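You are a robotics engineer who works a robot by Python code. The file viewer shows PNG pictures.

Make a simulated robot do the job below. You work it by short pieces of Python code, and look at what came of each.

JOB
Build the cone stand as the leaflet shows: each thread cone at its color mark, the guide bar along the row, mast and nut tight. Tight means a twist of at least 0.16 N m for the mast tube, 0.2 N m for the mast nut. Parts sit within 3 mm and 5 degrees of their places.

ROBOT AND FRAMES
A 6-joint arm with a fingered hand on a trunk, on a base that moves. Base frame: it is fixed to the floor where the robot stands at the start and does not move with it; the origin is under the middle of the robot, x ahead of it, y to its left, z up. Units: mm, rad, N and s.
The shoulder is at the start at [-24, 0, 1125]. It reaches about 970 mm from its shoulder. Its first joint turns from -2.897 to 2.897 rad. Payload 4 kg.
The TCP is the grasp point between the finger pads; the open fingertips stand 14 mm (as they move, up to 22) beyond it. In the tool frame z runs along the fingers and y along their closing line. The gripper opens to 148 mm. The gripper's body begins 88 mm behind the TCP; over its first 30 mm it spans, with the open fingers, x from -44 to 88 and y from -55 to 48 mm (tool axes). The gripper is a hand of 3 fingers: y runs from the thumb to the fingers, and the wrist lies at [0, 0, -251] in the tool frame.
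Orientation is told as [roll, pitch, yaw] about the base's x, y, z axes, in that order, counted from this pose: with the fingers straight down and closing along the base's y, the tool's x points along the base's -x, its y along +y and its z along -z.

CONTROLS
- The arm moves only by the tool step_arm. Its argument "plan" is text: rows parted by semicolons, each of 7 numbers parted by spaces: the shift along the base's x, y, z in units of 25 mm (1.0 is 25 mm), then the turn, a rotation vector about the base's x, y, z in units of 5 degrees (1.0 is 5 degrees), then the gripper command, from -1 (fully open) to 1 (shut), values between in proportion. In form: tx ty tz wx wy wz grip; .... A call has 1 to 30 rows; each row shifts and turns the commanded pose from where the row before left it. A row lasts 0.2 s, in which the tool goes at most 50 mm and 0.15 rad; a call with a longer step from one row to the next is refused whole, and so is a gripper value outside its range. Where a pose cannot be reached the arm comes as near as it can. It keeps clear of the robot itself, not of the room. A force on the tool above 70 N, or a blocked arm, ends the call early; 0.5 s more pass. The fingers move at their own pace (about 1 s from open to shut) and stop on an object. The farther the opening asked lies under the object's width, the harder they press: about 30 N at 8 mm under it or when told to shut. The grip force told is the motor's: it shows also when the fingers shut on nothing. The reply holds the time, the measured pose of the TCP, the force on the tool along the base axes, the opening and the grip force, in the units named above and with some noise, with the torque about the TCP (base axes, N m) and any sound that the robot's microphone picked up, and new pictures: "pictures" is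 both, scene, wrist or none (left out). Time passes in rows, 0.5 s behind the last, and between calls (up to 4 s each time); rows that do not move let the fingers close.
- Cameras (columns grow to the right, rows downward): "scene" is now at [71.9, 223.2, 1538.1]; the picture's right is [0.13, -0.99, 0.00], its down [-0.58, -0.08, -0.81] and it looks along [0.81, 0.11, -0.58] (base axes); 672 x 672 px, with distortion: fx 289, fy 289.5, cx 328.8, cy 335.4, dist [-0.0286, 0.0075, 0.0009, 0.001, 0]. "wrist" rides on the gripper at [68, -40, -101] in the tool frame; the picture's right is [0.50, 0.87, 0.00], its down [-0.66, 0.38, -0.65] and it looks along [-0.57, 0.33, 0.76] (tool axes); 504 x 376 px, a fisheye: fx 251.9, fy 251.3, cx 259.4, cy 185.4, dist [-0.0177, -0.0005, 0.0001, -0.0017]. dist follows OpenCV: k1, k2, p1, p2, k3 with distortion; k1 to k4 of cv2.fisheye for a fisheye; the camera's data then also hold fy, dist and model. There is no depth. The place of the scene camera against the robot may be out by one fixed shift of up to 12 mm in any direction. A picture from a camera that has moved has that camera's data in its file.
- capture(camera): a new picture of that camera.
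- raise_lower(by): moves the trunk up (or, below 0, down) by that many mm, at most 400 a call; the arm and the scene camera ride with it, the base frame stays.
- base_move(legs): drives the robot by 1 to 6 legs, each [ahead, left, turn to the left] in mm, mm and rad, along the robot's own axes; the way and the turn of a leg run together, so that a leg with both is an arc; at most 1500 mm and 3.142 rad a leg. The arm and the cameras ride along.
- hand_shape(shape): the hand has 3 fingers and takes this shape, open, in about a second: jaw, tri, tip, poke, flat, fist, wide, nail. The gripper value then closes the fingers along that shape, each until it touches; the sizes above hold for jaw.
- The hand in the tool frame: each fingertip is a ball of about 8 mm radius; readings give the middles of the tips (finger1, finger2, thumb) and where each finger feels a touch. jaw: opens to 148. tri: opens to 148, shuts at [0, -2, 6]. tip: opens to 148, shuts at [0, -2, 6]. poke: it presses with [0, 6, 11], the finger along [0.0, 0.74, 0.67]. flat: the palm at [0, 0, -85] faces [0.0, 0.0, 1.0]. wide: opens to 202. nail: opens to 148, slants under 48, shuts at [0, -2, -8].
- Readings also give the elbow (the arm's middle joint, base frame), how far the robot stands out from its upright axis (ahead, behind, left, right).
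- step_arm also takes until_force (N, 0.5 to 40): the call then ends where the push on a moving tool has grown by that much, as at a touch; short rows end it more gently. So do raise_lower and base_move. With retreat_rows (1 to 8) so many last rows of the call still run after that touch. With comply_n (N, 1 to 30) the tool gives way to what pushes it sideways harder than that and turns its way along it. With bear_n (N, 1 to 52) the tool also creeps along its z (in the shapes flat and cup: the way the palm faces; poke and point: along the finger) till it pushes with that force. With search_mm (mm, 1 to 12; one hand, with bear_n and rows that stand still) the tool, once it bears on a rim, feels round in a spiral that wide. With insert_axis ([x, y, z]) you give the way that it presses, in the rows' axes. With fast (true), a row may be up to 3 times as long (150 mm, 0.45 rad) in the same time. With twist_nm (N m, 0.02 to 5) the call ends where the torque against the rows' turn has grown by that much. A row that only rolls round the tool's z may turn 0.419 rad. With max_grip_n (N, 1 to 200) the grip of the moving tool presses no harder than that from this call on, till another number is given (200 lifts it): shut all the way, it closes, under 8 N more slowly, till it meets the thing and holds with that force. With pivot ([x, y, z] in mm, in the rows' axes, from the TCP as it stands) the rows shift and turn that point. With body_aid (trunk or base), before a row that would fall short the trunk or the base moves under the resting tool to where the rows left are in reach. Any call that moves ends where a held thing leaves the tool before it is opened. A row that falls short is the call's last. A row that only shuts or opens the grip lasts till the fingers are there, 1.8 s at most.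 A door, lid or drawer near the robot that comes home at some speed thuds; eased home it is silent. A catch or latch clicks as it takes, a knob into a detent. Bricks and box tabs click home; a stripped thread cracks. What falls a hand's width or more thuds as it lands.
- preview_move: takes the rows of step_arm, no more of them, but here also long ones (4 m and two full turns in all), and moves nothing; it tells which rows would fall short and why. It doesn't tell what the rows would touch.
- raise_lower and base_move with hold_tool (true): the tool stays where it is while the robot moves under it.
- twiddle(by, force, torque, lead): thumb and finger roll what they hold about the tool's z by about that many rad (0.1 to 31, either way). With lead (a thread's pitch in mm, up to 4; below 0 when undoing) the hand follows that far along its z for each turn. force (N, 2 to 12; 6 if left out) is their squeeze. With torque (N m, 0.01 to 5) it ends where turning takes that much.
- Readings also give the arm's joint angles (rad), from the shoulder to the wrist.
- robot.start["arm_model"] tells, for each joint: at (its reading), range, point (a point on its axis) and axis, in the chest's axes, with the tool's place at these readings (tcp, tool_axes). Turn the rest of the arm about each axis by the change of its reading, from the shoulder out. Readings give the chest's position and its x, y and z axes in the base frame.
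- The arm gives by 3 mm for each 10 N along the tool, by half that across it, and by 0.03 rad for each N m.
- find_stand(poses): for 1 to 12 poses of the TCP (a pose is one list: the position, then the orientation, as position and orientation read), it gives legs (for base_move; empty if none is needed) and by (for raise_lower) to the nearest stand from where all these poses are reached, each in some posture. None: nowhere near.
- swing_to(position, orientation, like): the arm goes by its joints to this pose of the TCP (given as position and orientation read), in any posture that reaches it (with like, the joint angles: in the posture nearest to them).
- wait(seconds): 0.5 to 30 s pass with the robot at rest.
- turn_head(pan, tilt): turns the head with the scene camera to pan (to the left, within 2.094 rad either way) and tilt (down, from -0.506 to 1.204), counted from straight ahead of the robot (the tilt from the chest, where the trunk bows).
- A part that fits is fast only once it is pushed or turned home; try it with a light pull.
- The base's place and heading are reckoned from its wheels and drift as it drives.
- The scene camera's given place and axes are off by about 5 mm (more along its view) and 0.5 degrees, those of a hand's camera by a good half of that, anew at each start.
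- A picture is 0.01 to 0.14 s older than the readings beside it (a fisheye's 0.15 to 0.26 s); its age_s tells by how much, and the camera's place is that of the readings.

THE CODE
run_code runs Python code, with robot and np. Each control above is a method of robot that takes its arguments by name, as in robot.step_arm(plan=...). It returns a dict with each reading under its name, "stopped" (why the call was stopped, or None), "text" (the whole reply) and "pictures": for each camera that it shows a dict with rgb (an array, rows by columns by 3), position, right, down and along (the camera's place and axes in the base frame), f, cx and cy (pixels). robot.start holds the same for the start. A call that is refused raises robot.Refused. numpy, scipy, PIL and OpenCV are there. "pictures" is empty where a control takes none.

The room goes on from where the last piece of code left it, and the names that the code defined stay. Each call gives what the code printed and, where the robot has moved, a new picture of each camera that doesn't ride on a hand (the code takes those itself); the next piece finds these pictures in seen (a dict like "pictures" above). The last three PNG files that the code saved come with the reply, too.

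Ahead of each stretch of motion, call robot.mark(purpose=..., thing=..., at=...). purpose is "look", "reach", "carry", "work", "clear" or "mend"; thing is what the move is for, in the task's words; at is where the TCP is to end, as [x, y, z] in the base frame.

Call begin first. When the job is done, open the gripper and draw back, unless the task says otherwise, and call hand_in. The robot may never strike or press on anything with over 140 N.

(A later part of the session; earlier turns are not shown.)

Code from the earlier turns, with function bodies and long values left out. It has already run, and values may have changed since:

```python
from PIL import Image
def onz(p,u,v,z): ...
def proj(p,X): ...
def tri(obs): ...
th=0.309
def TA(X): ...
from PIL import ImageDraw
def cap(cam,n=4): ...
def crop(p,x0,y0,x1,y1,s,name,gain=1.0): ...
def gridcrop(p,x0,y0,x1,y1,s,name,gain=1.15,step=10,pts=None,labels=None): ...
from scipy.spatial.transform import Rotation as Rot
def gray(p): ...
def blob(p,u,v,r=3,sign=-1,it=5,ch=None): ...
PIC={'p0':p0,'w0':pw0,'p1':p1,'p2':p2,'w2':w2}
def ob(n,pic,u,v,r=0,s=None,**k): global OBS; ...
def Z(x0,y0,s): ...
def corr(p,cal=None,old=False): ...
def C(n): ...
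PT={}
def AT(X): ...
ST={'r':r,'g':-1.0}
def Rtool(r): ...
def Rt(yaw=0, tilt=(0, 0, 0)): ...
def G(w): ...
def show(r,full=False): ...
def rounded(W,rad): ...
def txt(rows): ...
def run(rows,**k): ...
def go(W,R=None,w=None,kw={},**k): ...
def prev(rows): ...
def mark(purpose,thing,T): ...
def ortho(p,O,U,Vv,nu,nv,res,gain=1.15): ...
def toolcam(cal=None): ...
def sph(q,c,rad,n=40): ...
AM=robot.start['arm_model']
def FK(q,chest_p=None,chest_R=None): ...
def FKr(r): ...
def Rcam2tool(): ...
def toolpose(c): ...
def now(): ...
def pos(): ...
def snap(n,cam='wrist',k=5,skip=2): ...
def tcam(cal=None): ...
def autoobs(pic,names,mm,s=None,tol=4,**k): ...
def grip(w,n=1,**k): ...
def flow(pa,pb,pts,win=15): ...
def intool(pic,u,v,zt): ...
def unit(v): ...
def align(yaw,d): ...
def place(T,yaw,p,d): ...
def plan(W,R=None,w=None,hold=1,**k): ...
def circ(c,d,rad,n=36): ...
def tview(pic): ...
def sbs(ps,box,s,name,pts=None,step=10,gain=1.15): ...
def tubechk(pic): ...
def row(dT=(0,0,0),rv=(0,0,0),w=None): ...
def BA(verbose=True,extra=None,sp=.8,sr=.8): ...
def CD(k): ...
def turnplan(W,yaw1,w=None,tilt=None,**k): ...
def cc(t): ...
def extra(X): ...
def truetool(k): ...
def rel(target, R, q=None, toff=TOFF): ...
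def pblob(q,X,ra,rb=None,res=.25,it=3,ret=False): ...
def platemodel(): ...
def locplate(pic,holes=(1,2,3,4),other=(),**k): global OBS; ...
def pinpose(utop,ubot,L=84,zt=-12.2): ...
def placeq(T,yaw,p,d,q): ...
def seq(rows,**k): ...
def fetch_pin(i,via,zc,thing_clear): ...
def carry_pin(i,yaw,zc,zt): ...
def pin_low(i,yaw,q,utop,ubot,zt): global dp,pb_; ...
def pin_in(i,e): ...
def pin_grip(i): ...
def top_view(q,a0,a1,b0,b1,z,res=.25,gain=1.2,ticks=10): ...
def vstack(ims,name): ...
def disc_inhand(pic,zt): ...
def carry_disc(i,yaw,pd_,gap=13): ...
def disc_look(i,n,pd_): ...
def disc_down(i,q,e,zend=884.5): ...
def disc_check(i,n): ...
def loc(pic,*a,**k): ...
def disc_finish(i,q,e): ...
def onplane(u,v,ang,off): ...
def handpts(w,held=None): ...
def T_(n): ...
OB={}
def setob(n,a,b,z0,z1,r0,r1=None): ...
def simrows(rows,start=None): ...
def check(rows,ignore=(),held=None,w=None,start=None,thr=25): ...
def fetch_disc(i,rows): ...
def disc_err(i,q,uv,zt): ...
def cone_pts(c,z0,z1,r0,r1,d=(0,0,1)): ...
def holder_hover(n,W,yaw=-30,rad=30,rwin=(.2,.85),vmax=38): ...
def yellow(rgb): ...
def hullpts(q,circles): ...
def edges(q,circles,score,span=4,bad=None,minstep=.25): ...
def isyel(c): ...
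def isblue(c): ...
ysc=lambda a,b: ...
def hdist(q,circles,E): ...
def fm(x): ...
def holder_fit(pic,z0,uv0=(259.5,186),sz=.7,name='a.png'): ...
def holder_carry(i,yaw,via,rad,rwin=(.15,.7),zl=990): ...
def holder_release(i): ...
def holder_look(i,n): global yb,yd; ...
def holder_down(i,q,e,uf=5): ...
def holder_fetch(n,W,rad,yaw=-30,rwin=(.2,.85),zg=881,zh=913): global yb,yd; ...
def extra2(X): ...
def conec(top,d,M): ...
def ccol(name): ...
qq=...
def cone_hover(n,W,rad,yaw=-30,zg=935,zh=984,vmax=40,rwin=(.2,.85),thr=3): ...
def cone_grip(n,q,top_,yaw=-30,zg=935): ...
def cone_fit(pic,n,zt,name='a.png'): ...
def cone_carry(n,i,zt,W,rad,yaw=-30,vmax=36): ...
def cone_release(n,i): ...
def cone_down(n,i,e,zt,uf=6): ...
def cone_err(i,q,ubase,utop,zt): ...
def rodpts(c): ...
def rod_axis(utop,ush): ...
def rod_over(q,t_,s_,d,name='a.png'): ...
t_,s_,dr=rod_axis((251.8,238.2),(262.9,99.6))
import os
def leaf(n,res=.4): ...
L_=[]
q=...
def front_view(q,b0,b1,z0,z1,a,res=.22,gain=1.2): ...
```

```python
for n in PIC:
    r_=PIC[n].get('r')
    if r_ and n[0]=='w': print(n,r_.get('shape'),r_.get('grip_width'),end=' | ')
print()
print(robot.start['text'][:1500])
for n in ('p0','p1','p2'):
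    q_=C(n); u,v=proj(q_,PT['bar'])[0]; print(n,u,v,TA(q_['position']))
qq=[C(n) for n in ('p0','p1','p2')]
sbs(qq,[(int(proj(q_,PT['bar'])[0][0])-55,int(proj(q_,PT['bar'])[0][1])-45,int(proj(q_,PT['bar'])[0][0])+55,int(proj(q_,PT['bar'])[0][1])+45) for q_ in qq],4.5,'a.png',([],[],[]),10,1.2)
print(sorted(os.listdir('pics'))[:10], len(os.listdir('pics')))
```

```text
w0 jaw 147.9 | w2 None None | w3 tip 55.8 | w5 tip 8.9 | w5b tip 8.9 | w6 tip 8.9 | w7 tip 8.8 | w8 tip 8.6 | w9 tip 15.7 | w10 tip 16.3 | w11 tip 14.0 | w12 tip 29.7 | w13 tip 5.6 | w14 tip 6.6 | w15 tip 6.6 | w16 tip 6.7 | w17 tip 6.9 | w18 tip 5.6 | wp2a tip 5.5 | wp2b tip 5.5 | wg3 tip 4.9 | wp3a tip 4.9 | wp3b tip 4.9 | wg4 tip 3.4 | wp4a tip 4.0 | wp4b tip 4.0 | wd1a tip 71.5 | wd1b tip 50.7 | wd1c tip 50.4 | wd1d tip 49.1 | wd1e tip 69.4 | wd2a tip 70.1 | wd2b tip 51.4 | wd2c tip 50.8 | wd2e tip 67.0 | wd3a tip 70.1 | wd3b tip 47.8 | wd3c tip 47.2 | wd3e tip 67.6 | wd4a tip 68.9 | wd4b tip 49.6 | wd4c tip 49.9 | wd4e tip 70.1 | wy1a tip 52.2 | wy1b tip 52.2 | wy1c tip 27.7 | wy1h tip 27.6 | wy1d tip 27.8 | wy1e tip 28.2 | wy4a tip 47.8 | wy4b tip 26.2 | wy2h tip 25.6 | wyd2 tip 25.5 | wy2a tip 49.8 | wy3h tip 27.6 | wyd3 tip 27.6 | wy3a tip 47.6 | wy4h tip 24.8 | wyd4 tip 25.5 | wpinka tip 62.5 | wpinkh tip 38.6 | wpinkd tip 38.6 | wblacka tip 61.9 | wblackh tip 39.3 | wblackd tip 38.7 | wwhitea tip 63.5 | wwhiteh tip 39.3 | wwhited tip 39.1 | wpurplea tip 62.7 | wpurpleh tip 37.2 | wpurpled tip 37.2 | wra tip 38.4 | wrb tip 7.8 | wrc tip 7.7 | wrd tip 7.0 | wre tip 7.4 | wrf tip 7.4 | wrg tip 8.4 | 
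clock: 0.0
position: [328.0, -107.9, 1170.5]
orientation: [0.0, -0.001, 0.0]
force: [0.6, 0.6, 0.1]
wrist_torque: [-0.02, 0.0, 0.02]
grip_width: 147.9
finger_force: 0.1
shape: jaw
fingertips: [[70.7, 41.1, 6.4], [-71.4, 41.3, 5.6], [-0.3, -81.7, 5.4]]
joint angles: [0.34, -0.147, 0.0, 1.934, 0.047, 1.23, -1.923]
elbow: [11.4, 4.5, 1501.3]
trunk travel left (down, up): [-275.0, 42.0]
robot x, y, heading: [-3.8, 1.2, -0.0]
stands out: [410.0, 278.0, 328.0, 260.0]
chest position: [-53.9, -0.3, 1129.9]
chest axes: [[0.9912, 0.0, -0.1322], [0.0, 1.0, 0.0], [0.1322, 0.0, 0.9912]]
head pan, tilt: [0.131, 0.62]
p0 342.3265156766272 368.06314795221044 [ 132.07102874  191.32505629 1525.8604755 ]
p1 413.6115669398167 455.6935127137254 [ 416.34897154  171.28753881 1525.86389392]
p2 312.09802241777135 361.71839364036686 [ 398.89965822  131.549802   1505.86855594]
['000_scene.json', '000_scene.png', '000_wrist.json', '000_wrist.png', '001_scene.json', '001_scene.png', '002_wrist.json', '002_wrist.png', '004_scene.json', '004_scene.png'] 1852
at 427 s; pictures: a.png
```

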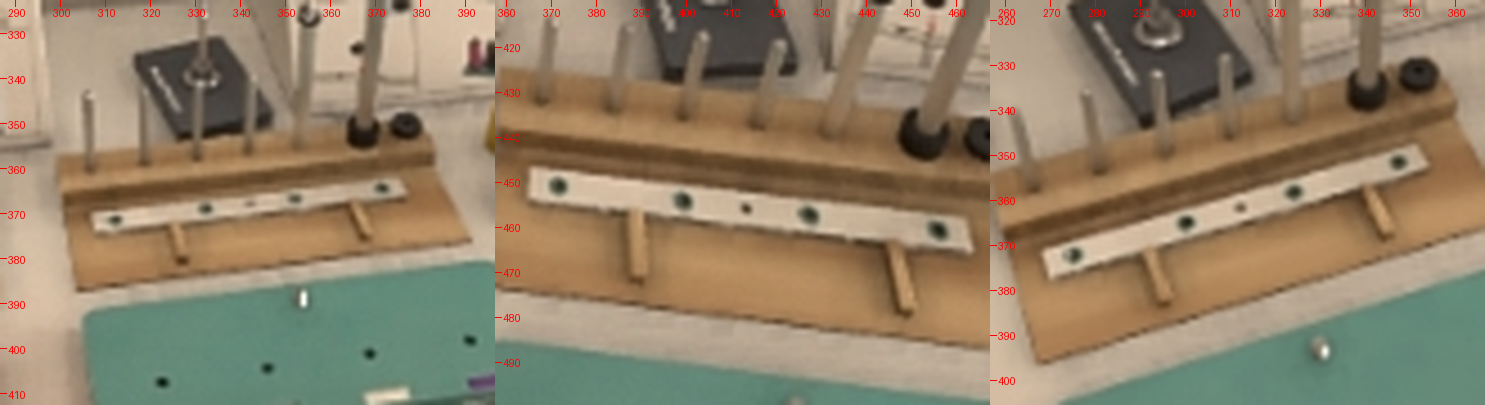

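```python
print(robot.start['arm_model'])
print(ST['r'].keys())
p=snap('sx','scene',k=6,skip=0); qs=C('sx')
top_view(qs,740,1000,-400,260,850,res=.5,ticks=20).save('a.png')
```

```text
{'at': [0.33999, -0.14626, 0.0, 1.9333, 0.04677, 1.22976, -1.92353], 'range': [[-2.86234, 2.86234], [-1.46608, 2.05949], [0.0, 0.0], [0.03491, 2.56563], [-2.86234, 2.86234], [-2.00713, 2.00713], [-3.00197, 3.00197]], 'point': [[30.0, 0.0, -167.5], [30.0, 0.0, 0.0], [14.6, 5.5, 111.1], [14.0, 5.7, 375.9], [123.5, -33.1, 389.4], [339.9, -109.6, 338.9], [349.2, -109.6, 269.6]], 'axis': [[0.0, 0.0, -1.0], [0.3334, 0.9428, 0.0], [0.0, 0.0, 0.0], [0.3334, 0.9428, 0.0], [0.9208, -0.3257, -0.2145], [0.3425, 0.9384, 0.0457], [0.1324, -0.0001, -0.9912]], 'slides': [False, False, False, False, False, False, False], 'tcp': [373.1, -109.6, 90.5], 'tool_axes': [[-0.9912, 0.0, -0.1324], [0.0, 1.0, -0.0001], [0.1324, -0.0001, -0.9912]]}
dict_keys(['stopped', 'text', 'clock', 'position', 'orientation', 'force', 'mean force', 'wrist_torque', 'grip_width', 'finger_force', 'shape', 'fingertips', 'touch', 'joint angles', 'elbow', 'trunk travel left (down, up)', 'robot x, y, heading', 'stands out', 'chest position', 'chest axes', 'head pan, tilt', 'pictures'])
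at 427 s; pictures: a.png
```

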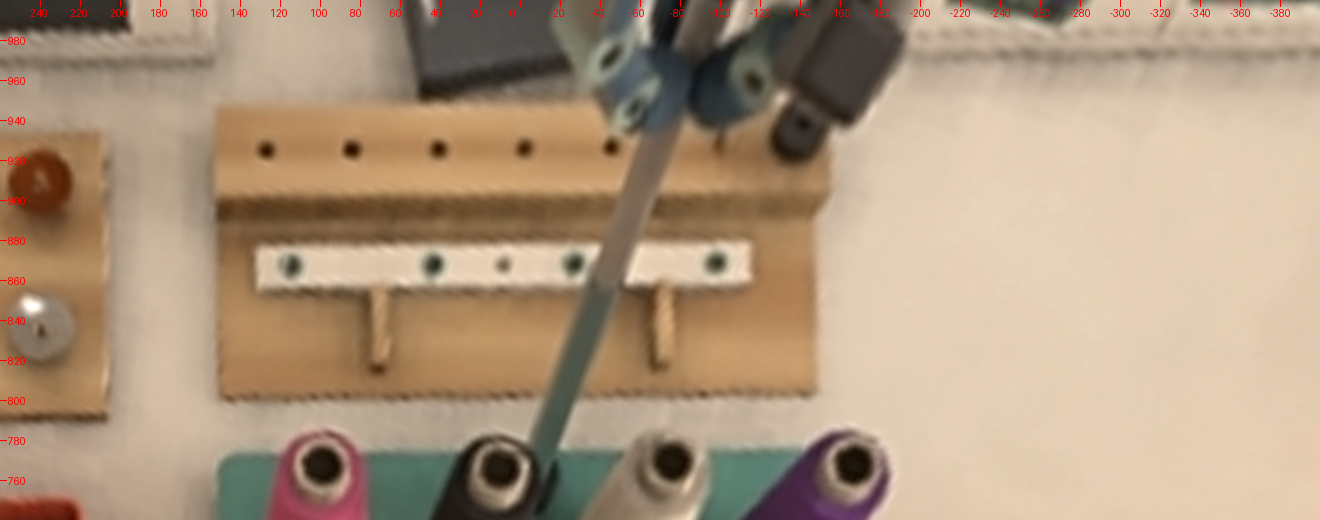

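```python
from scipy.optimize import least_squares
def armT(qj):
    T=np.eye(4); out=[]
    for i in range(7):
        ax=np.array(AM['axis'][i],float); pt=np.array(AM['point'][i]); out.append(T[:3,:3]@pt+T[:3,3])
        if not ax.any(): continue
        ax/=np.linalg.norm(ax); R=Rot.from_rotvec(ax*(qj[i]-AM['at'][i])).as_matrix()
        M_=np.eye(4); M_[:3,:3]=R; M_[:3,3]=pt-R@pt; T=T@M_
    return np.array(out)
def chest(): r=ST['r']; return np.array(r['chest position']),np.array(r['chest axes']).T
def IK(x,R,q0):
    cp,cR=chest(); idx=[0,1,3,4,5,6]
    def f(v):
        qq=np.array(q0,float); qq[idx]=v; xx,RR=FK(qq,cp,cR); return np.r_[xx-x,300*Rot.from_matrix(RR@R.T).as_rotvec()]
    s=least_squares(f,np.array(q0,float)[idx]); qq=np.array(q0,float); qq[idx]=s.x; return qq
def armpts(qj):
    cp,cR=chest(); P=cp+armT(qj)@cR.T; el,fa,wr=P[3],P[4],P[5]; d=unit(wr-fa); f0=fa+d*((el-fa)@d)
    pts=[(*(f0+(wr-f0)*t),62-10*t) for t in np.linspace(0,1,25)]
    return np.array(pts),el,wr
def armcheck(rows,start=None,q0=None,ob=('mast','top','barm')):
    qj=np.array(q0 if q0 is not None else ST['r']['joint angles']); best={}; qs=[]
    for j,(x,R,ww) in enumerate(simrows(rows,start)[4::5]):
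        qj=IK(x,R,qj); qs.append(qj); P,el,wr=armpts(qj); T=np.array([TA(p[:3]) for p in P])
        for n in OB:
            if not n.startswith(ob): continue
            oa,ob_,z0,z1,r0,r1=OB[n]; dr_=np.hypot(T[:,0]-oa,T[:,1]-ob_)-r0; dz=np.maximum(T[:,2]-z1,z0-T[:,2])
            d=(np.where((dr_>0)&(dz>0),np.hypot(dr_,dz),np.maximum(dr_,dz))-P[:,3]).min()
            if n not in best or d<best[n][0]: best[n]=(round(float(d),1),j)
    qs=np.array(qs); print('forearm',dict(sorted(best.items(),key=lambda t:t[1][0])[:3]),'q7',qs[:,6].min().round(2),qs[:,6].max().round(2),'q5',qs[:,4].min().round(2),qs[:,4].max().round(2),'q6',qs[:,5].min().round(2),qs[:,5].max().round(2)); return qj
P,el,wr=armpts(ST['r']['joint angles']); print(el,ST['r']['elbow'],TA(wr))
for k in ('rod','s1','s2','s3','s4','ys1','ys2','ys3','ys4'): OB.pop(k,None)
setob('mast',744.4,2,868,1135,7); setob('topc',744.4,2,1135,1142,8.7); setob('tops',744.4,2,1142,1155,3)
setob('peg',912,-88,870,887,3)
a=dict(qs); gridcrop(qs,250,0,672,340,3,'a.png',step=50,pts=[p[:3] for p in P]+[p[:3]+AT([0,s,0])*p[3] for p in P for s in(-1,1)])
# stud top from this wrist picture
xt,Rt_=q['tool']; print('stud',TA(xt+Rt_@(t_-dr*2.4)))
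```

```text
[ 402.32318054   78.74671583 1493.09776644] [403.6, 79.1, 1493.5] [ 725.39011423   13.88938176 1367.07153061]
Traceback (most recent call last):
  File "code112", line 37, in <module>
    xt,Rt_=q['tool']; print('stud',TA(xt+Rt_@(t_-dr*2.4)))
           ~^^^^^^^^
KeyError: 'tool'
at 427 s; pictures: a.png
```

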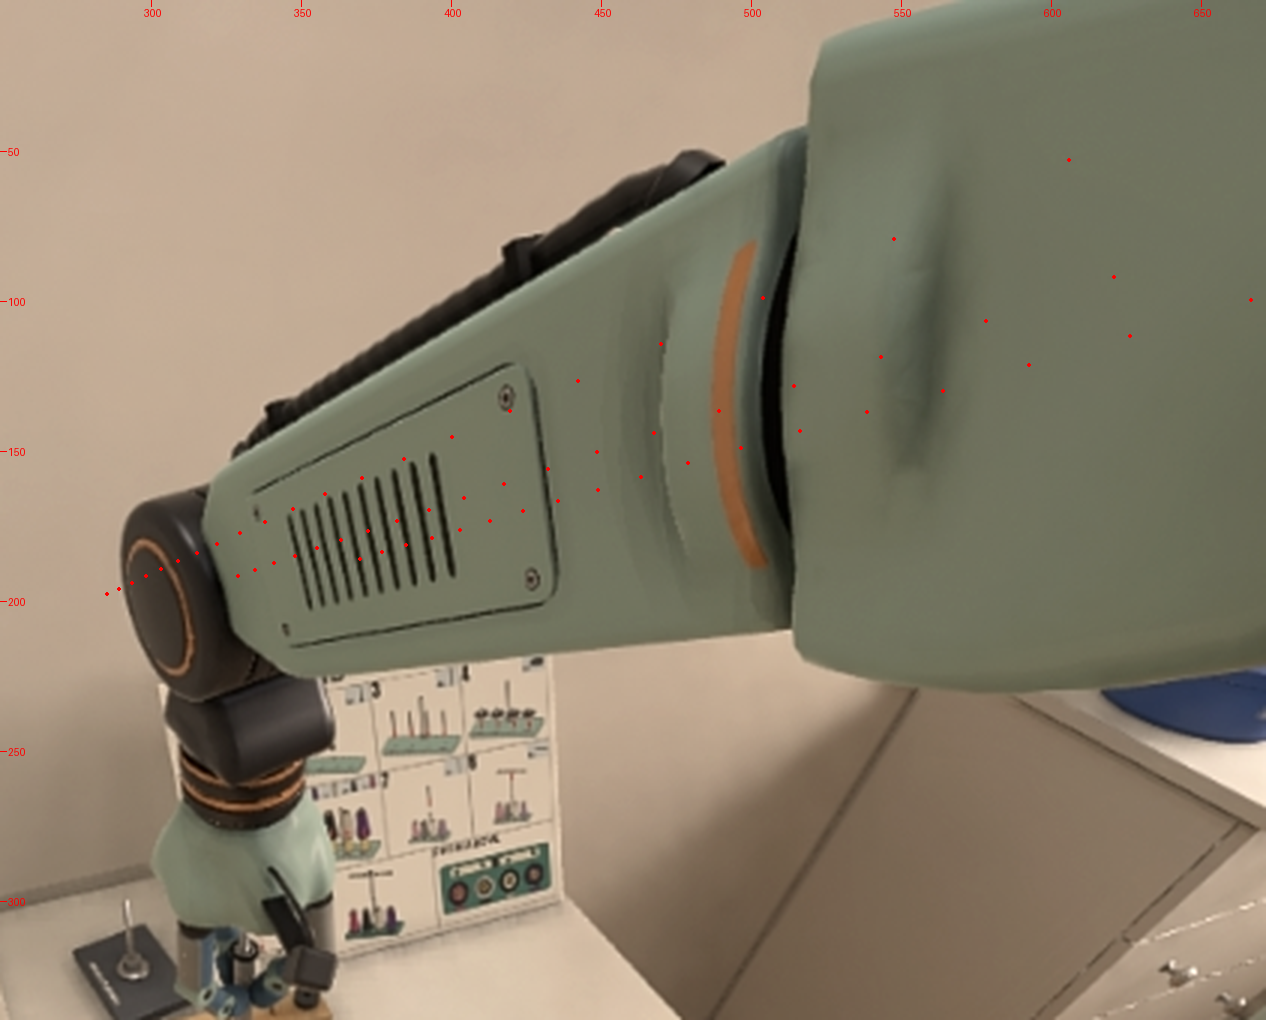

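```python
_handpts=handpts
def handpts(w,held=None):
    P,L=_handpts(w,held); ex=[[0,0,z_,62] for z_ in(-200,-225,-251)]
    return np.vstack([P,ex]),L+['wrist']*3
def boxd(Wt,r,box):
    lo=np.array(box[0::2],float); hi=np.array(box[1::2],float); d=np.maximum(lo-Wt,Wt-hi)
    return np.linalg.norm(np.maximum(d,0),axis=1)+np.minimum(d.max(1),0)-r
BOX={'block':(887.5,937,-146.5,150,848,870),'ribL':(811,851,68,76.5,848,862.3),'ribR':(811,851.5,-74,-65.5,848,862.3),'board':(800,937,-146.5,150,840,852.7),'table':(500,1100,-450,600,800,848.5)}
def boxcheck(rows,start=None,w=None,held=None):
    best={}
    for j,(x,R,ww) in enumerate(simrows(rows,start)):
        P,L=handpts(w if w is not None else ww,held); Wp=x+P[:,:3]@R.T; Wt=np.stack([Wp[:,0]*np.cos(th)+Wp[:,1]*np.sin(th),-Wp[:,0]*np.sin(th)+Wp[:,1]*np.cos(th),Wp[:,2]],1)
        for n,bx in BOX.items():
            d=boxd(Wt,P[:,3],bx); k=d.argmin()
            if n not in best or d[k]<best[n][0]: best[n]=(round(float(d[k]),1),L[k],j//5)
    print('boxes',{n:v for n,v in sorted(best.items(),key=lambda t:t[1][0]) if v[0]<25})
Rd=Rt(15,25*np.array([0.966,0.259,0])); tipT=np.array([0,-31,5.5]); B=T_('bar'); print(B)
def tcp_for(ball,R,tip=tipT): return TA(AT(np.array(ball,float))-R@tip)
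xh=tcp_for([B[0],B[1]+2,892],Rd); print(xh)
P0=pos(); g_=ST['g']; ST['g']=G(46)
rows=plan([[P0[0]+3,P0[1]-2,1200],[865,-85,1170],[xh[0]+10,xh[1]-25,1000],xh],Rd,46,rwin=(.15,.8),hold=2,rad=60,vmax=45)
print(len(rows)); check(rows,thr=45); boxcheck(rows); qh=armcheck(rows); prev(rows)
x0=tcp_for([B[0],B[1]+2,866],Rd)
rd=[row([0,-10,0])]*13
check(rd,start=(AT(x0),Rd),thr=45); boxcheck(rd,(AT(x0),Rd)); armcheck(rd,(AT(x0),Rd),qh)
ST['g']=g_
```

```text
[861.69957665  10.36758847 858.37189704]
[855.03054245  37.25990652 910.08719119]
16
clear {'topc': (10.7, 'f2', 1), 'mast': (11.5, 'f2', 0), 'tops': (13.1, 'f1', 3)}
boxes {'block': (24.9, 'th', 13)}
forearm {'tops': (52.5, 15), 'topc': (55.5, 13), 'mast': (61.3, 15)} q7 -2.21 -0.83 q5 -0.08 0.53 q6 0.95 1.31
every row is in reach
fingertips at the last pose, as now bent (base frame): [[793.0, 297.0, 907.0], [806.0, 309.0, 907.0], [805.0, 291.0, 901.0]]
clear {'nut': (18.4, 'th', 10), 'peg': (22.1, 'f2', 12), 'mast': (41.5, 'f1', 2)}
boxes {'ribR': (1.8, 'th', 7), 'board': (4.3, 'th', 12), 'table': (8.5, 'th', 0), 'block': (10.0, 'f2', 0), 'ribL': (24.4, 'f1', 0)}
forearm {'tops': (47.8, 0), 'topc': (49.7, 0), 'mast': (55.0, 0)} q7 -2.4 -2.25 q5 0.48 0.54 q6 0.92 1.03
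at 427 s; pictures: scene
```

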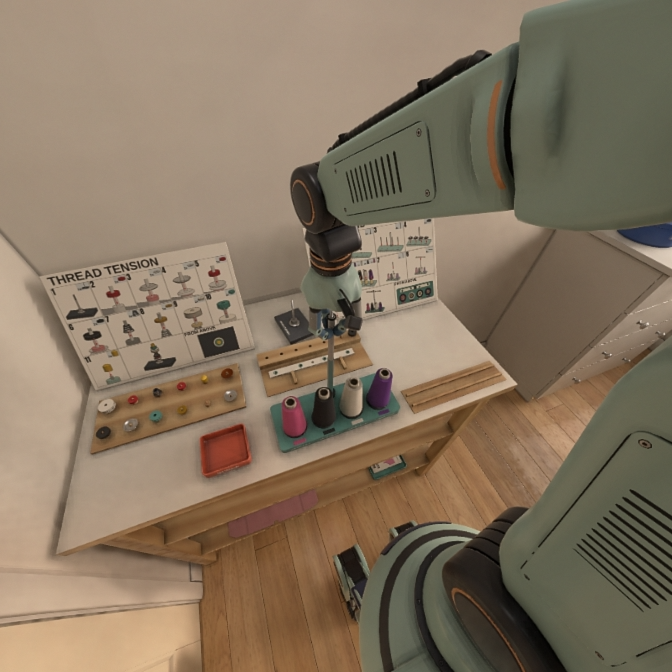

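```python
P0=pos(); mark('clear','upper mast rod',[P0[0]+3,P0[1]-2,1200])
run([row(w=46)])
snap('wrh'); 
mark('reach','guide bar',tcp_for([B[0],B[1]+2,866],Rd))
rows=plan([[P0[0]+3,P0[1]-2,1200],[865,-85,1170],[xh[0]+10,xh[1]-25,1000],xh],Rd,46,rwin=(.15,.8),hold=2,rad=60,vmax=45)
if check(rows,thr=30)>8:
    run(rows); snap('wba'); autoobs('wba',['e1','e2','e3','e4'],6,s=.4,tol=5); autoobs('wba',['bar'],4,s=.4,tol=5); q=loc('wba')
    xt,Rt_=q['tool']; tp=np.array(ST['r']['fingertips'][2]); print('thumb',TA(xt+Rt_@tp).round(1))
    gridcrop(q,0,0,504,376,2.5,'a.png',step=20,pts=[PT[n] for n in('e1','e2','e3','e4','bar')]+[xt+Rt_@tp])
gridcrop(C('wrh'),180,60,340,280,4,'b.png',step=10)
```

```text
t 428.8 T [ 738.8    3.9 1117. ] yaw -29.9 zax [ 3.32 -2.37] F [ 0.1 -0.  -0.2] M [-0.006 -0.019 -0.02 ] w 47.3 ff 0.1 stop None
   tips [[26.3, 15.5, 4.7], [-27.3, 16.2, 5.0], [-0.2, -30.9, 6.1]] q [-0.178, -0.016, 0.0, 1.937, -0.086, 1.04, -0.827]
   | mean force: [-0.09, -0.11, 0.81]
   | joints allow a turn about the tool's z of: [3.84, -2.094]
clear {'topc': (10.6, 'f2', 1), 'mast': (11.5, 'f2', 0), 'tops': (13.2, 'f1', 3)}
t 432.1 T [851.8  38.7 908. ] yaw 14.7 zax [-5.87 23.37] F [0.  0.4 0.5] M [-0.003 -0.01   0.01 ] w 47.3 ff 0.1 stop None
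   tips [[26.4, 14.8, 4.4], [-27.3, 16.2, 5.0], [-0.2, -30.9, 6.1]] q [0.024, 0.649, 0.0, 1.616, 0.532, 0.939, -2.211]
   | mean force: [0.28, -0.07, -0.17]
   | joints allow a turn about the tool's z of: [5.236, -0.698]
wba e1(-0.7,1.2) e2(-0.8,1.7) e3(-0.4,1.8) e4(-8.8,-5.1)X
wba bar(-1.0,1.5)
loc wba [-1.03 -0.22 -0.18] [-0.3  0.2  0.6] cost 1.2 4
thumb [859.4  12.3 890.2]
at 432 s; pictures: scene, a.png, b.png
```

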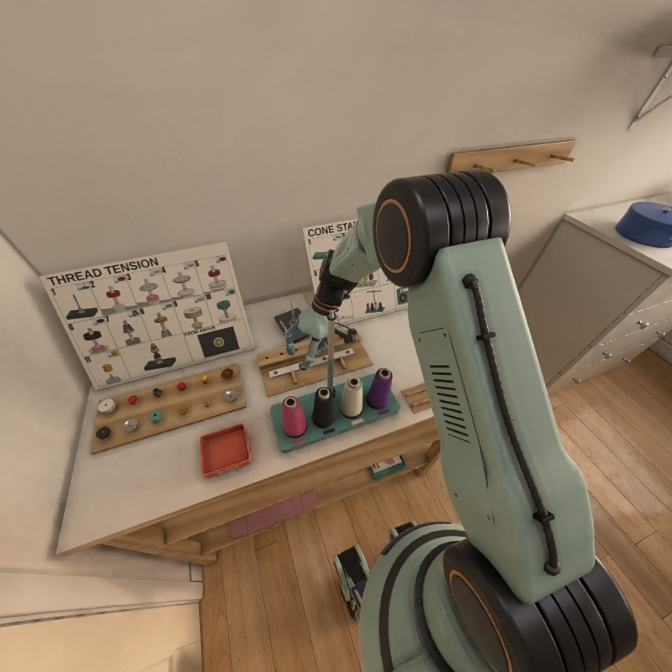

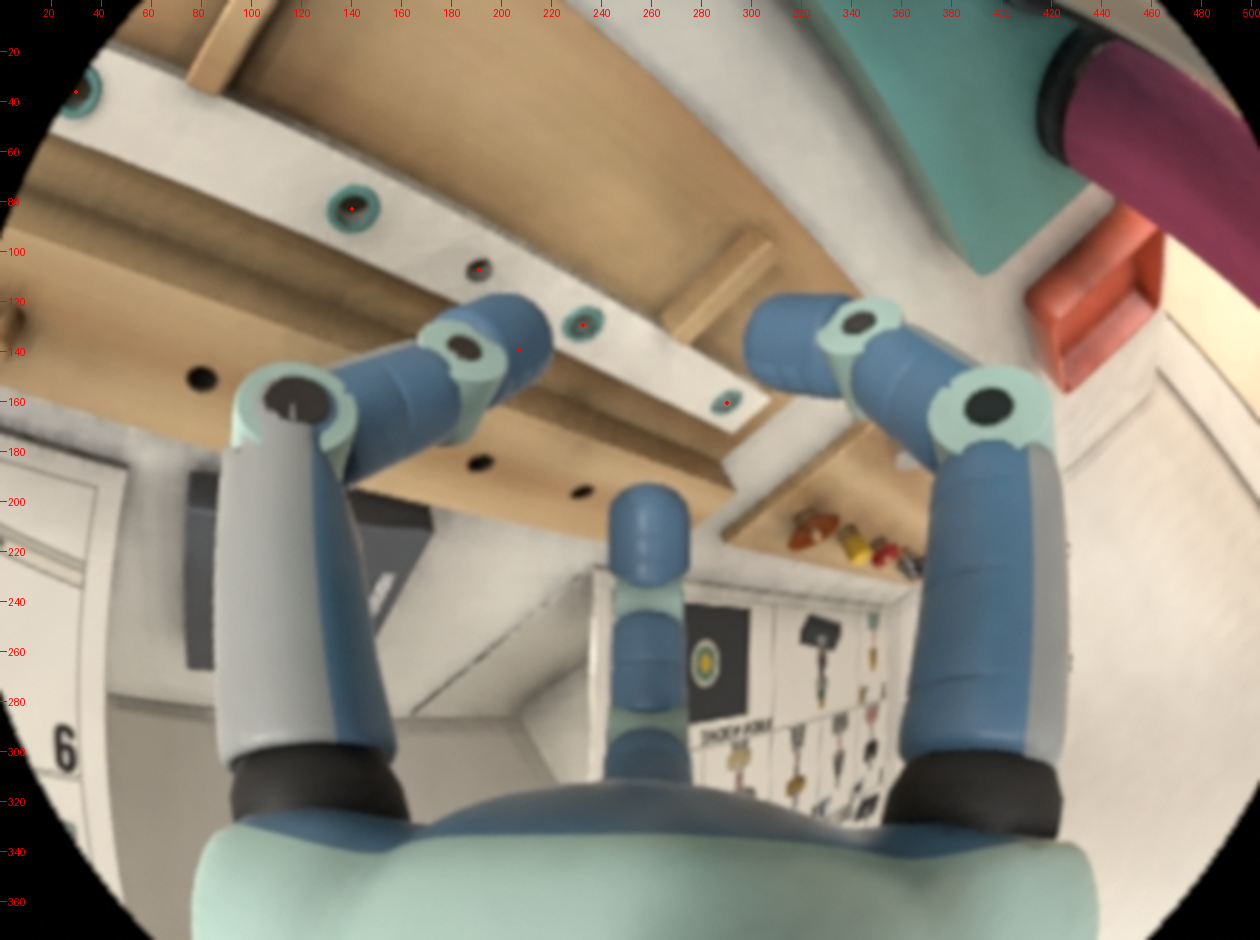

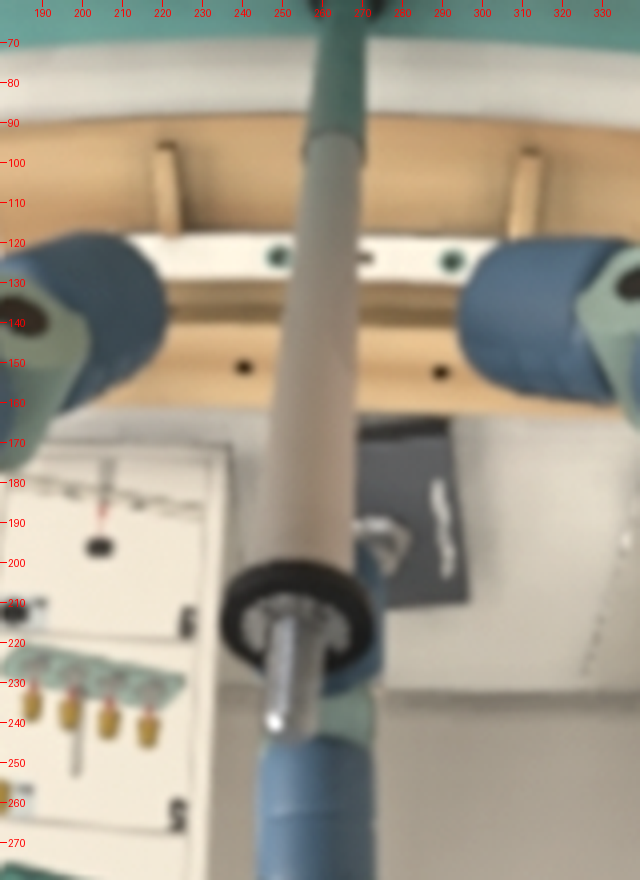

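```python
tb=TA(xt+Rt_@tp); d=np.array([862.6,13,872])-tb
rows=[row([d[0]*.6,d[1]*.6,d[2]*.3]),row([d[0]*.4,d[1]*.4,d[2]*.4]),row([0,0,d[2]*.3])]+[row([0,0,-1.5])]*7
r=run(rows,until_force=3)
r=robot.wait(seconds=0.5); show(r)
snap('wbb'); autoobs('wbb',['e1','e3'],6,s=.4,tol=4); q=loc('wbb')
xt,Rt_=q['tool']; tp=np.array(ST['r']['fingertips'][2]); print('thumb',TA(xt+Rt_@tp).round(1))
gridcrop(q,60,30,360,230,4,'a.png',step=20,pts=[PT[n] for n in('e1','e2','e3','e4','bar')]+[xt+Rt_@tp])
```

```text
t 434.3 T [856.8  38.2 887.6] yaw 14.7 zax [-5.97 23.34] F [0.1 0.8 1.7] M [-0.041  0.003  0.01 ] w 46.1 ff 0.1 stop stopped in row 8: the force on the tool changed by as much as was asked; the commanded pose now lies on the row's line, as far along as the tool got
   tips [[26.4, 14.8, 4.4], [-27.3, 16.2, 5.0], [0.3, -30.1, 6.3]] q [0.023, 0.696, 0.0, 1.599, 0.543, 0.913, -2.227]
   | touch: [-, -, [1.0, -32.2, 14.6]]
   | joints allow a turn about the tool's z of: [5.236, -0.698]
   | stopped in row 8: the force on the tool changed by as much as was asked; the commanded pose now lies on the row's line, as far along as the tool got
t 434.8 T [856.8  38.2 887.5] yaw 14.7 zax [-5.97 23.34] F [-0.3  0.2  0.9] M [-0.022 -0.003 -0.01 ] w 47.7 ff 0.0 stop None
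   tips [[26.4, 14.8, 4.4], [-27.3, 16.2, 5.0], [0.0, -30.6, 5.3]] q [0.023, 0.696, 0.0, 1.599, 0.543, 0.913, -2.227]
   | mean force: [0.0, 0.19, 2.03]
   | touch: [-, -, [-0.6, -33.2, 14.3]]
wbb e1(1.5,1.2) e3(3.5,1.7)
loc wbb [ 0.18 -1.7  -0.56] [-0.5  0.   0.1] cost 1.3 2
thumb [863.5  12.6 869.8]
at 435 s; pictures: scene, a.png
```

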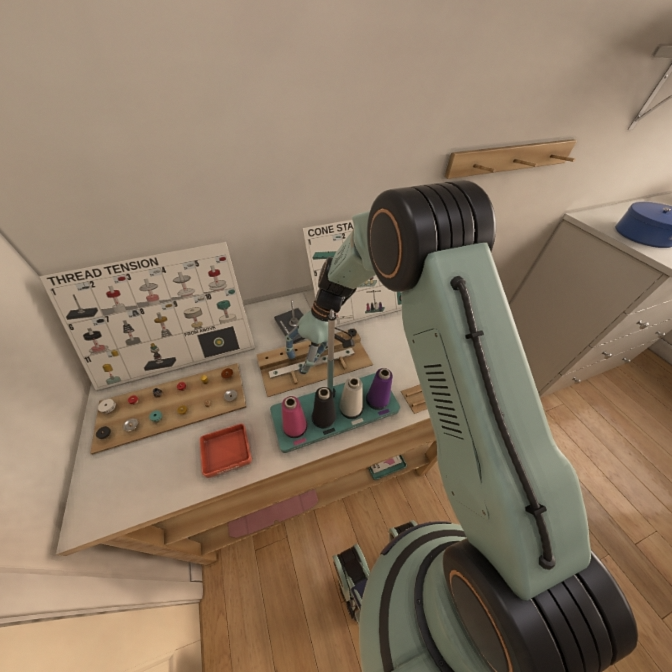

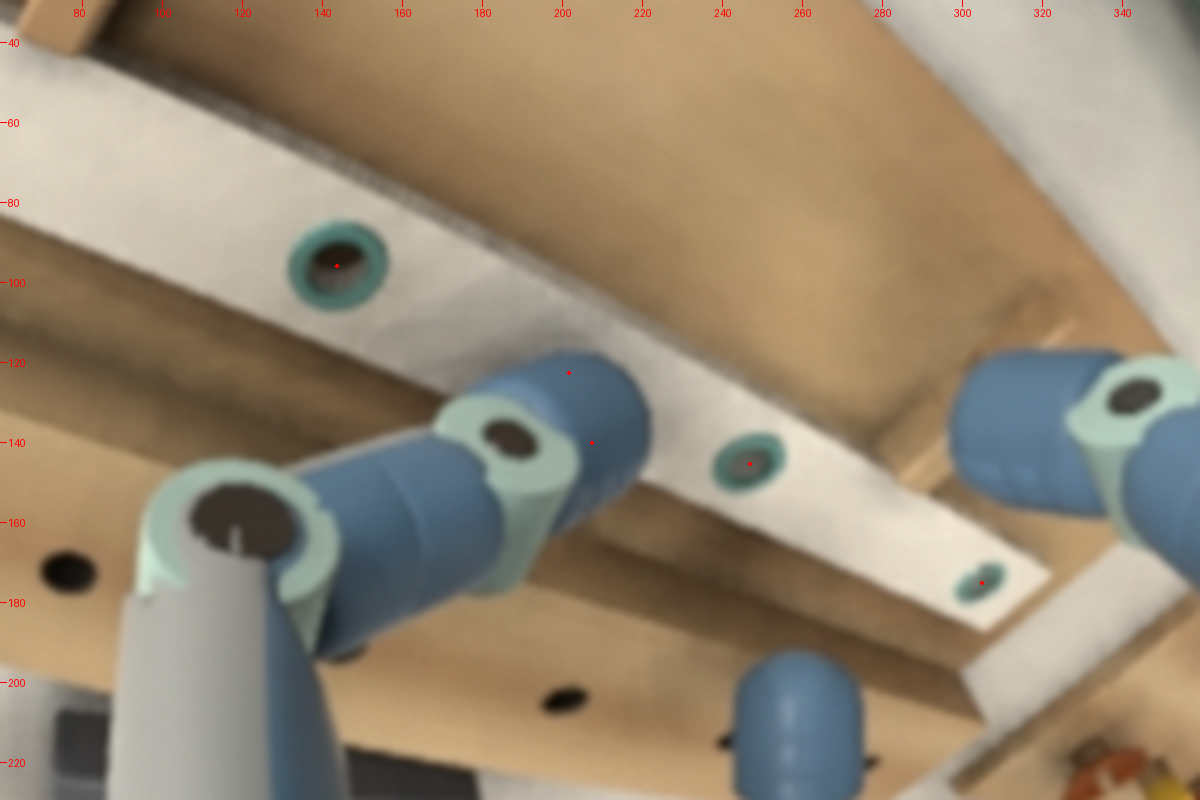

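```python
P0=pos(); mark('work','guide bar',[P0[0]+2.5,P0[1]-130,P0[2]])
u3=blob(PIC['wbb'],143.6,96,11); print(u3)
st=[0,3,6,8,8]
r=run([row([s*.018,-s,0]) for s in st],bear_n=4,insert_axis=[0,0,-1])
snap('wbc',k=2); 
gridcrop(C('wbc'),60,30,360,230,4,'a.png',step=20)
u3b=blob(PIC['wbc'],*u3,11); print(u3b)
if np.hypot(u3b[0]-u3[0],u3b[1]-u3[1])<7 and PIC['wbc']['rgb'][int(u3b[1])-2,int(u3b[0])].mean()<120 and r['stopped'] is None:
    rem=130-(P0[1]-pos()[1]); v=np.array([6,10,12,12,12,12,12,12,10,6,2.]); v*=rem/v.sum()
    r=run([row([s*.018,-s,0]) for s in v]+[row()],bear_n=4,insert_axis=[0,0,-1])
    snap('wbd'); gridcrop(C('wbd'),0,0,504,376,2.5,'b.png',step=20)
```

```text
(143.5353517477781, 95.91781323203794)
t 436.3 T [856.5  14.6 886.9] yaw 14.7 zax [-5.85 23.27] F [-0.5  0.7  4.7] M [-0.101 -0.052  0.02 ] w 46.7 ff 0.0 stop None
   tips [[26.4, 14.8, 4.4], [-27.3, 16.2, 5.0], [0.2, -29.7, 6.1]] q [0.066, 0.698, 0.0, 1.593, 0.534, 0.93, -2.262]
   | touch: [-, -, [-3.0, -33.4, 14.6]]
   | joints allow a turn about the tool's z of: [5.236, -0.698]
(148.0466294306564, 98.25789330527145)
t 439.0 T [859.9 -89.4 886.1] yaw 14.8 zax [-5.8  23.39] F [0.2 0.2 4.4] M [-0.085 -0.036  0.01 ] w 47.0 ff 0.1 stop None
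   tips [[26.4, 14.8, 4.4], [-27.3, 16.2, 5.0], [-0.5, -32.0, 6.0]] q [0.25, 0.74, 0.0, 1.511, 0.485, 1.033, -2.384]
   | touch: [-, -, [-3.3, -32.8, 14.7]]
   | joints allow a turn about the tool's z of: [5.411, -0.524]
at 439 s; pictures: scene, a.png, b.png
```

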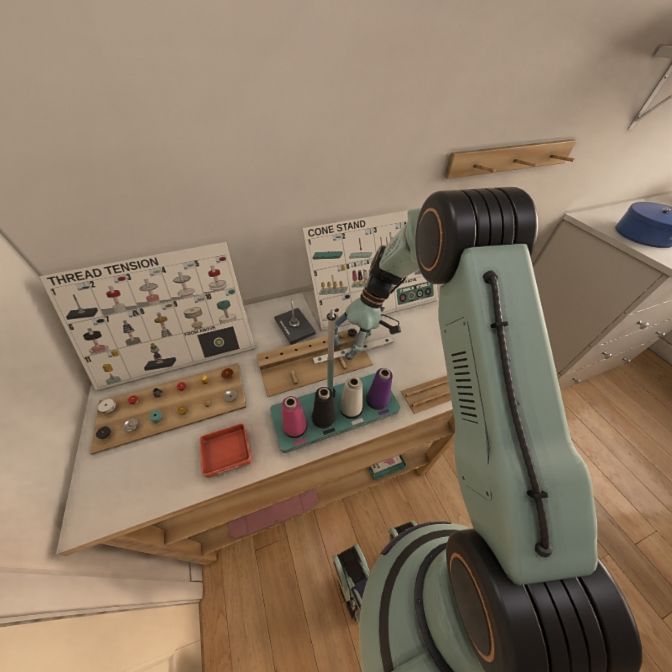

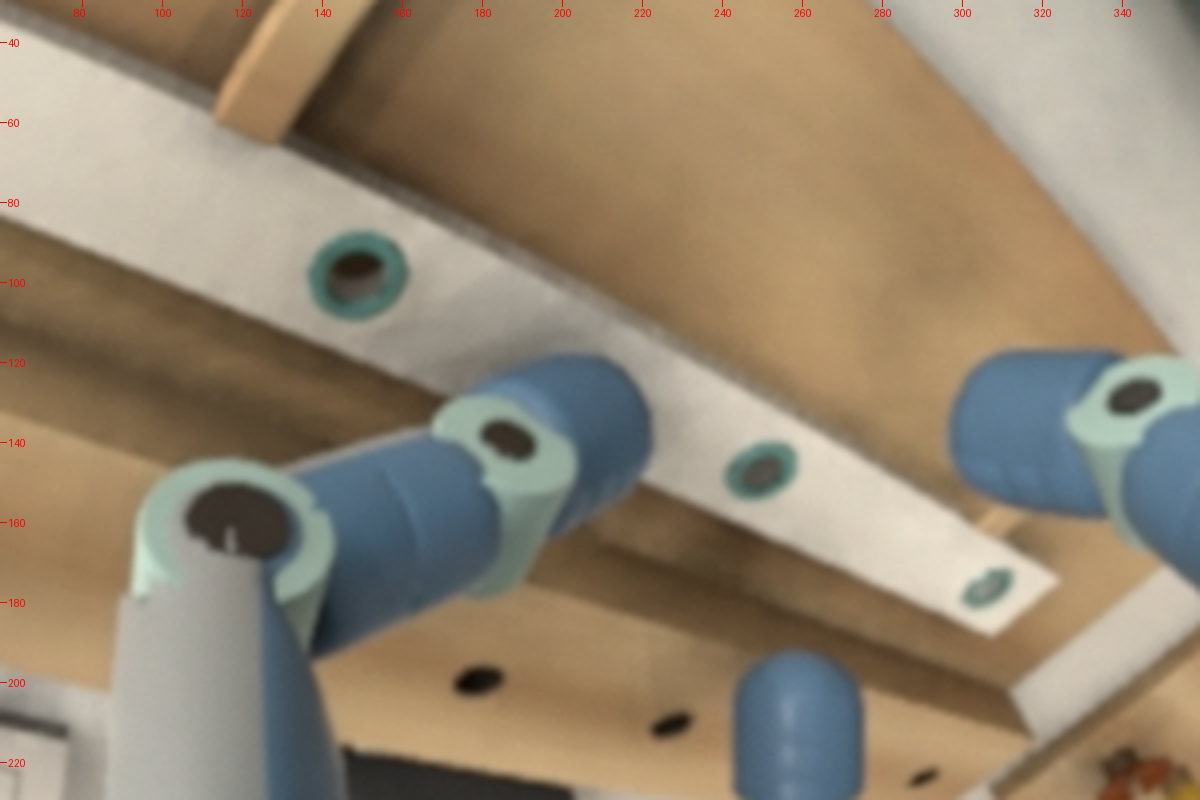

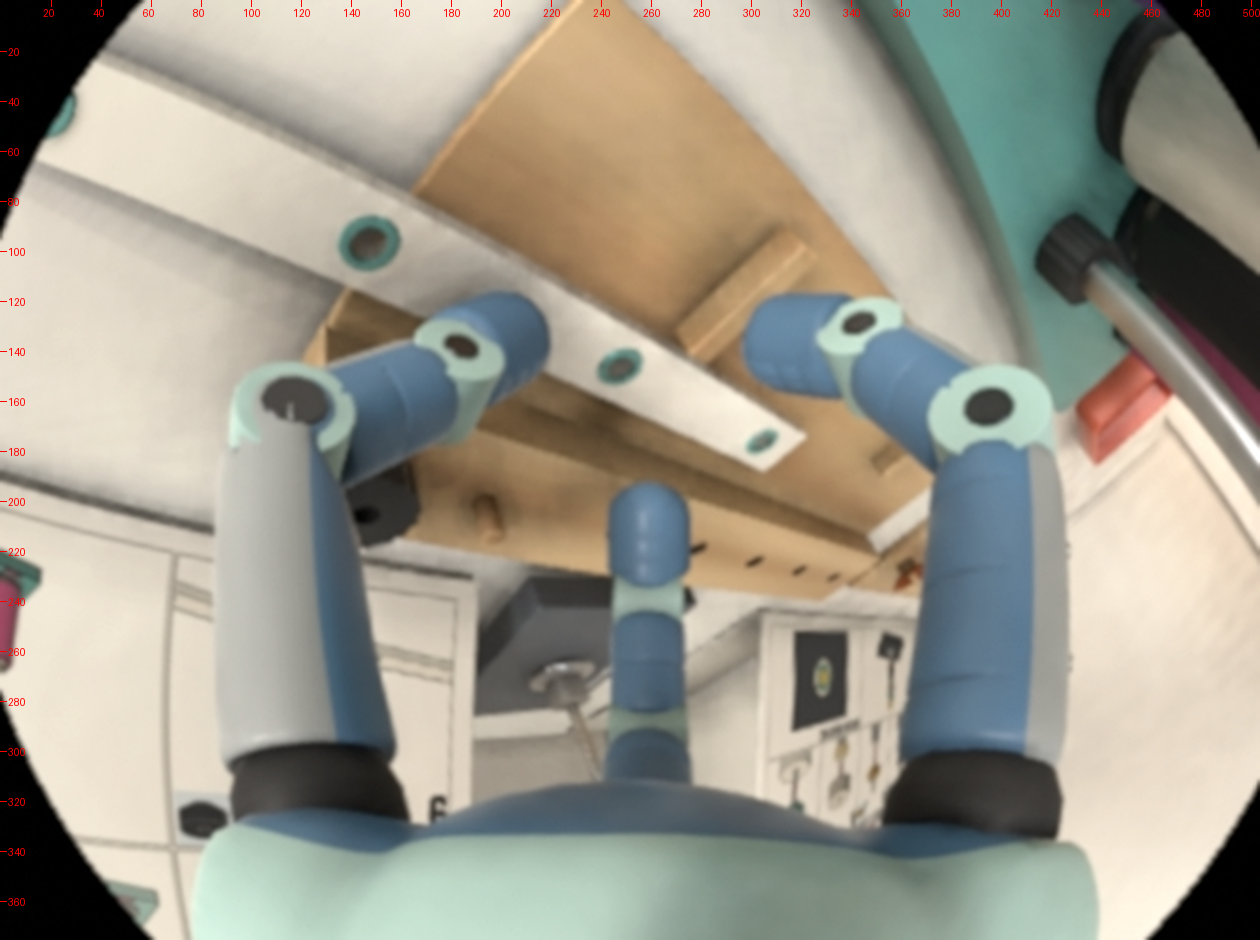

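```python
q=C('wbd'); E={}
for n,(u,v,rr) in {'e3':(147,96.5,11),'e2':(247.5,146,8),'e1':(304.5,176,6)}.items():
    u,v=blob(PIC['wbd'],u,v,rr); E[n]=TA(onz(q,u,v,858.4)); print(n,round(u,1),round(v,1),E[n].round(1))
print(np.linalg.norm(E['e1']-E['e2']),np.linalg.norm(E['e3']-E['e2']))
bd=unit(E['e1']-E['e3']); Bc=(E['e2']+E['e3'])/2; print('centre',Bc,'dir',bd,np.degrees(np.arctan2(-bd[0],bd[1])))
ang=np.degrees(np.arctan2(-bd[0],bd[1])); nb=np.array([bd[1],-bd[0],0])
Rg=Rt(30+ang); Gp=Bc+bd*(-200-Bc[1])/bd[1]+nb*6.7; Gp[2]=864; print(Gp)
P0=pos()
rows=plan([P0+[0,-6,16],[Gp[0],Gp[1]+10,905],[Gp[0],Gp[1],888]],Rg,57,rwin=(.15,.95),hold=2,rad=30,vmax=30,acc=9); print(len(rows))
check(rows,thr=30); boxcheck(rows); armcheck(rows); prev(rows)
boxcheck([row([0,0,-12],w=57)]*2,(AT([Gp[0],Gp[1],888]),Rg),w=57); check([row([0,0,-12],w=57)]*2,start=(AT([Gp[0],Gp[1],888]),Rg),w=57)
```

```text
e3 146.7 97.2 [ 864.7 -151.8  858.4]
e2 247.2 146.9 [865.2 -82.  858.4]
e1 304.6 176.5 [864.9 -12.  858.4]
70.02843552008065 69.7577484613926
centre [ 864.92809654 -116.88659212  858.4       ] dir [0.00146566 0.99999893 0.        ] -0.08397610699926256
[ 871.5062733  -200.00981992  864.        ]
10
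clear {'nut': (14.9, 'f2', 4), 'peg': (20.8, 'f2', 2)}
boxes {'board': (8.5, 'th', 0), 'block': (9.6, 'th', 0), 'table': (12.7, 'th', 0), 'ribR': (19.7, 'f1', 0)}
forearm {'tops': (127.8, 0), 'topc': (128.6, 0), 'mast': (133.3, 0)} q7 -2.41 -2.38 q5 0.05 0.48 q6 0.78 1.04
every row is in reach
fingertips at the last pose, as now bent (base frame): [[861.0, 66.0, 881.0], [896.0, 106.0, 880.0], [913.0, 55.0, 880.0]]
boxes {'table': (1.0, 'f1', 1), 'block': (3.3, 'f2', 1), 'board': (12.7, 'f2', 1)}
clear {'nut': (7.3, 'f2', 1)}
at 439 s; pictures: scene
```

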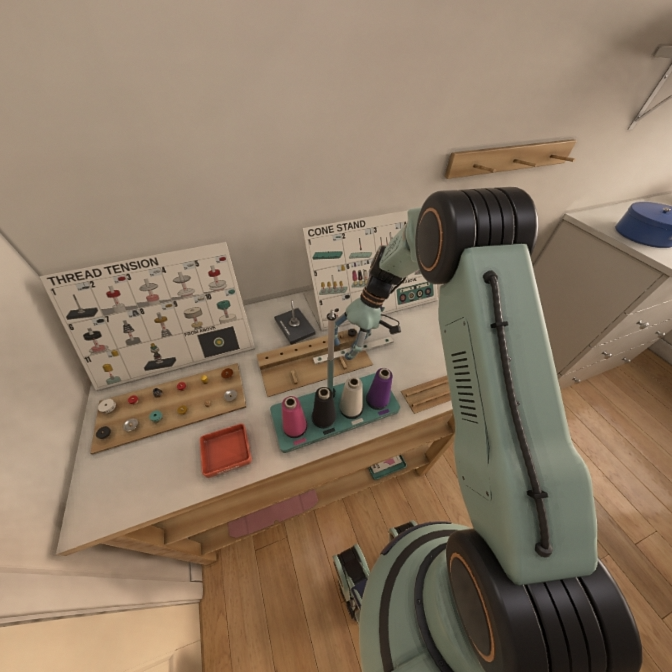

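```python
Gp[1]=-203
mark('reach','guide bar',Gp)
rows=plan([P0+[0,-6,18],[Gp[0],Gp[1]+10,908],[Gp[0],Gp[1],888]],Rg,57,rwin=(.15,.95),hold=2,rad=30,vmax=30,acc=9)
run(rows); snap('wbe'); q=C('wbe')
Bp=[Bc+bd*s for s in(105,35,0,-35,-105)]
gridcrop(q,0,0,504,376,2.5,'a.png',step=20,pts=[AT(p) for p in Bp]+[PT['nut']] if 'nut' in PT else [AT(p) for p in Bp])
print([k for k in PT])
```

```text
t 441.2 T [ 871.  -201.1  885.6] yaw 30.0 zax [-0.09 -0.19] F [0.1 0.8 0.1] M [ 0.045 -0.025  0.05 ] w 56.9 ff 0.0 stop None
   tips [[31.1, 17.3, 5.9], [-31.1, 18.3, 6.1], [0.3, -36.7, 6.8]] q [0.272, 0.677, 0.0, 1.564, 0.049, 0.773, -2.398]
   | mean force: [-0.05, 0.15, 0.12]
   | joints allow a turn about the tool's z of: [5.411, -0.524]
['bar', 'black', 'd1', 'd2', 'd3', 'd4', 'e1', 'e2', 'e3', 'e4', 'h1', 'h2', 'h3', 'h4', 'nut', 'pb1', 'pb2', 'pb3', 'pb4', 'pin1', 'pin2', 'pin3', 'pink', 'purple', 'rodtip', 'tube', 'y1', 'y2', 'y3', 'y4', 'collar', 'stud', 'pin4', 'mtop', 'mcol', 'm1', 'm2', 'm3', 'm4', 'bc1', 'bc2', 'y1old', 'white']
at 441 s; pictures: scene, a.png
```

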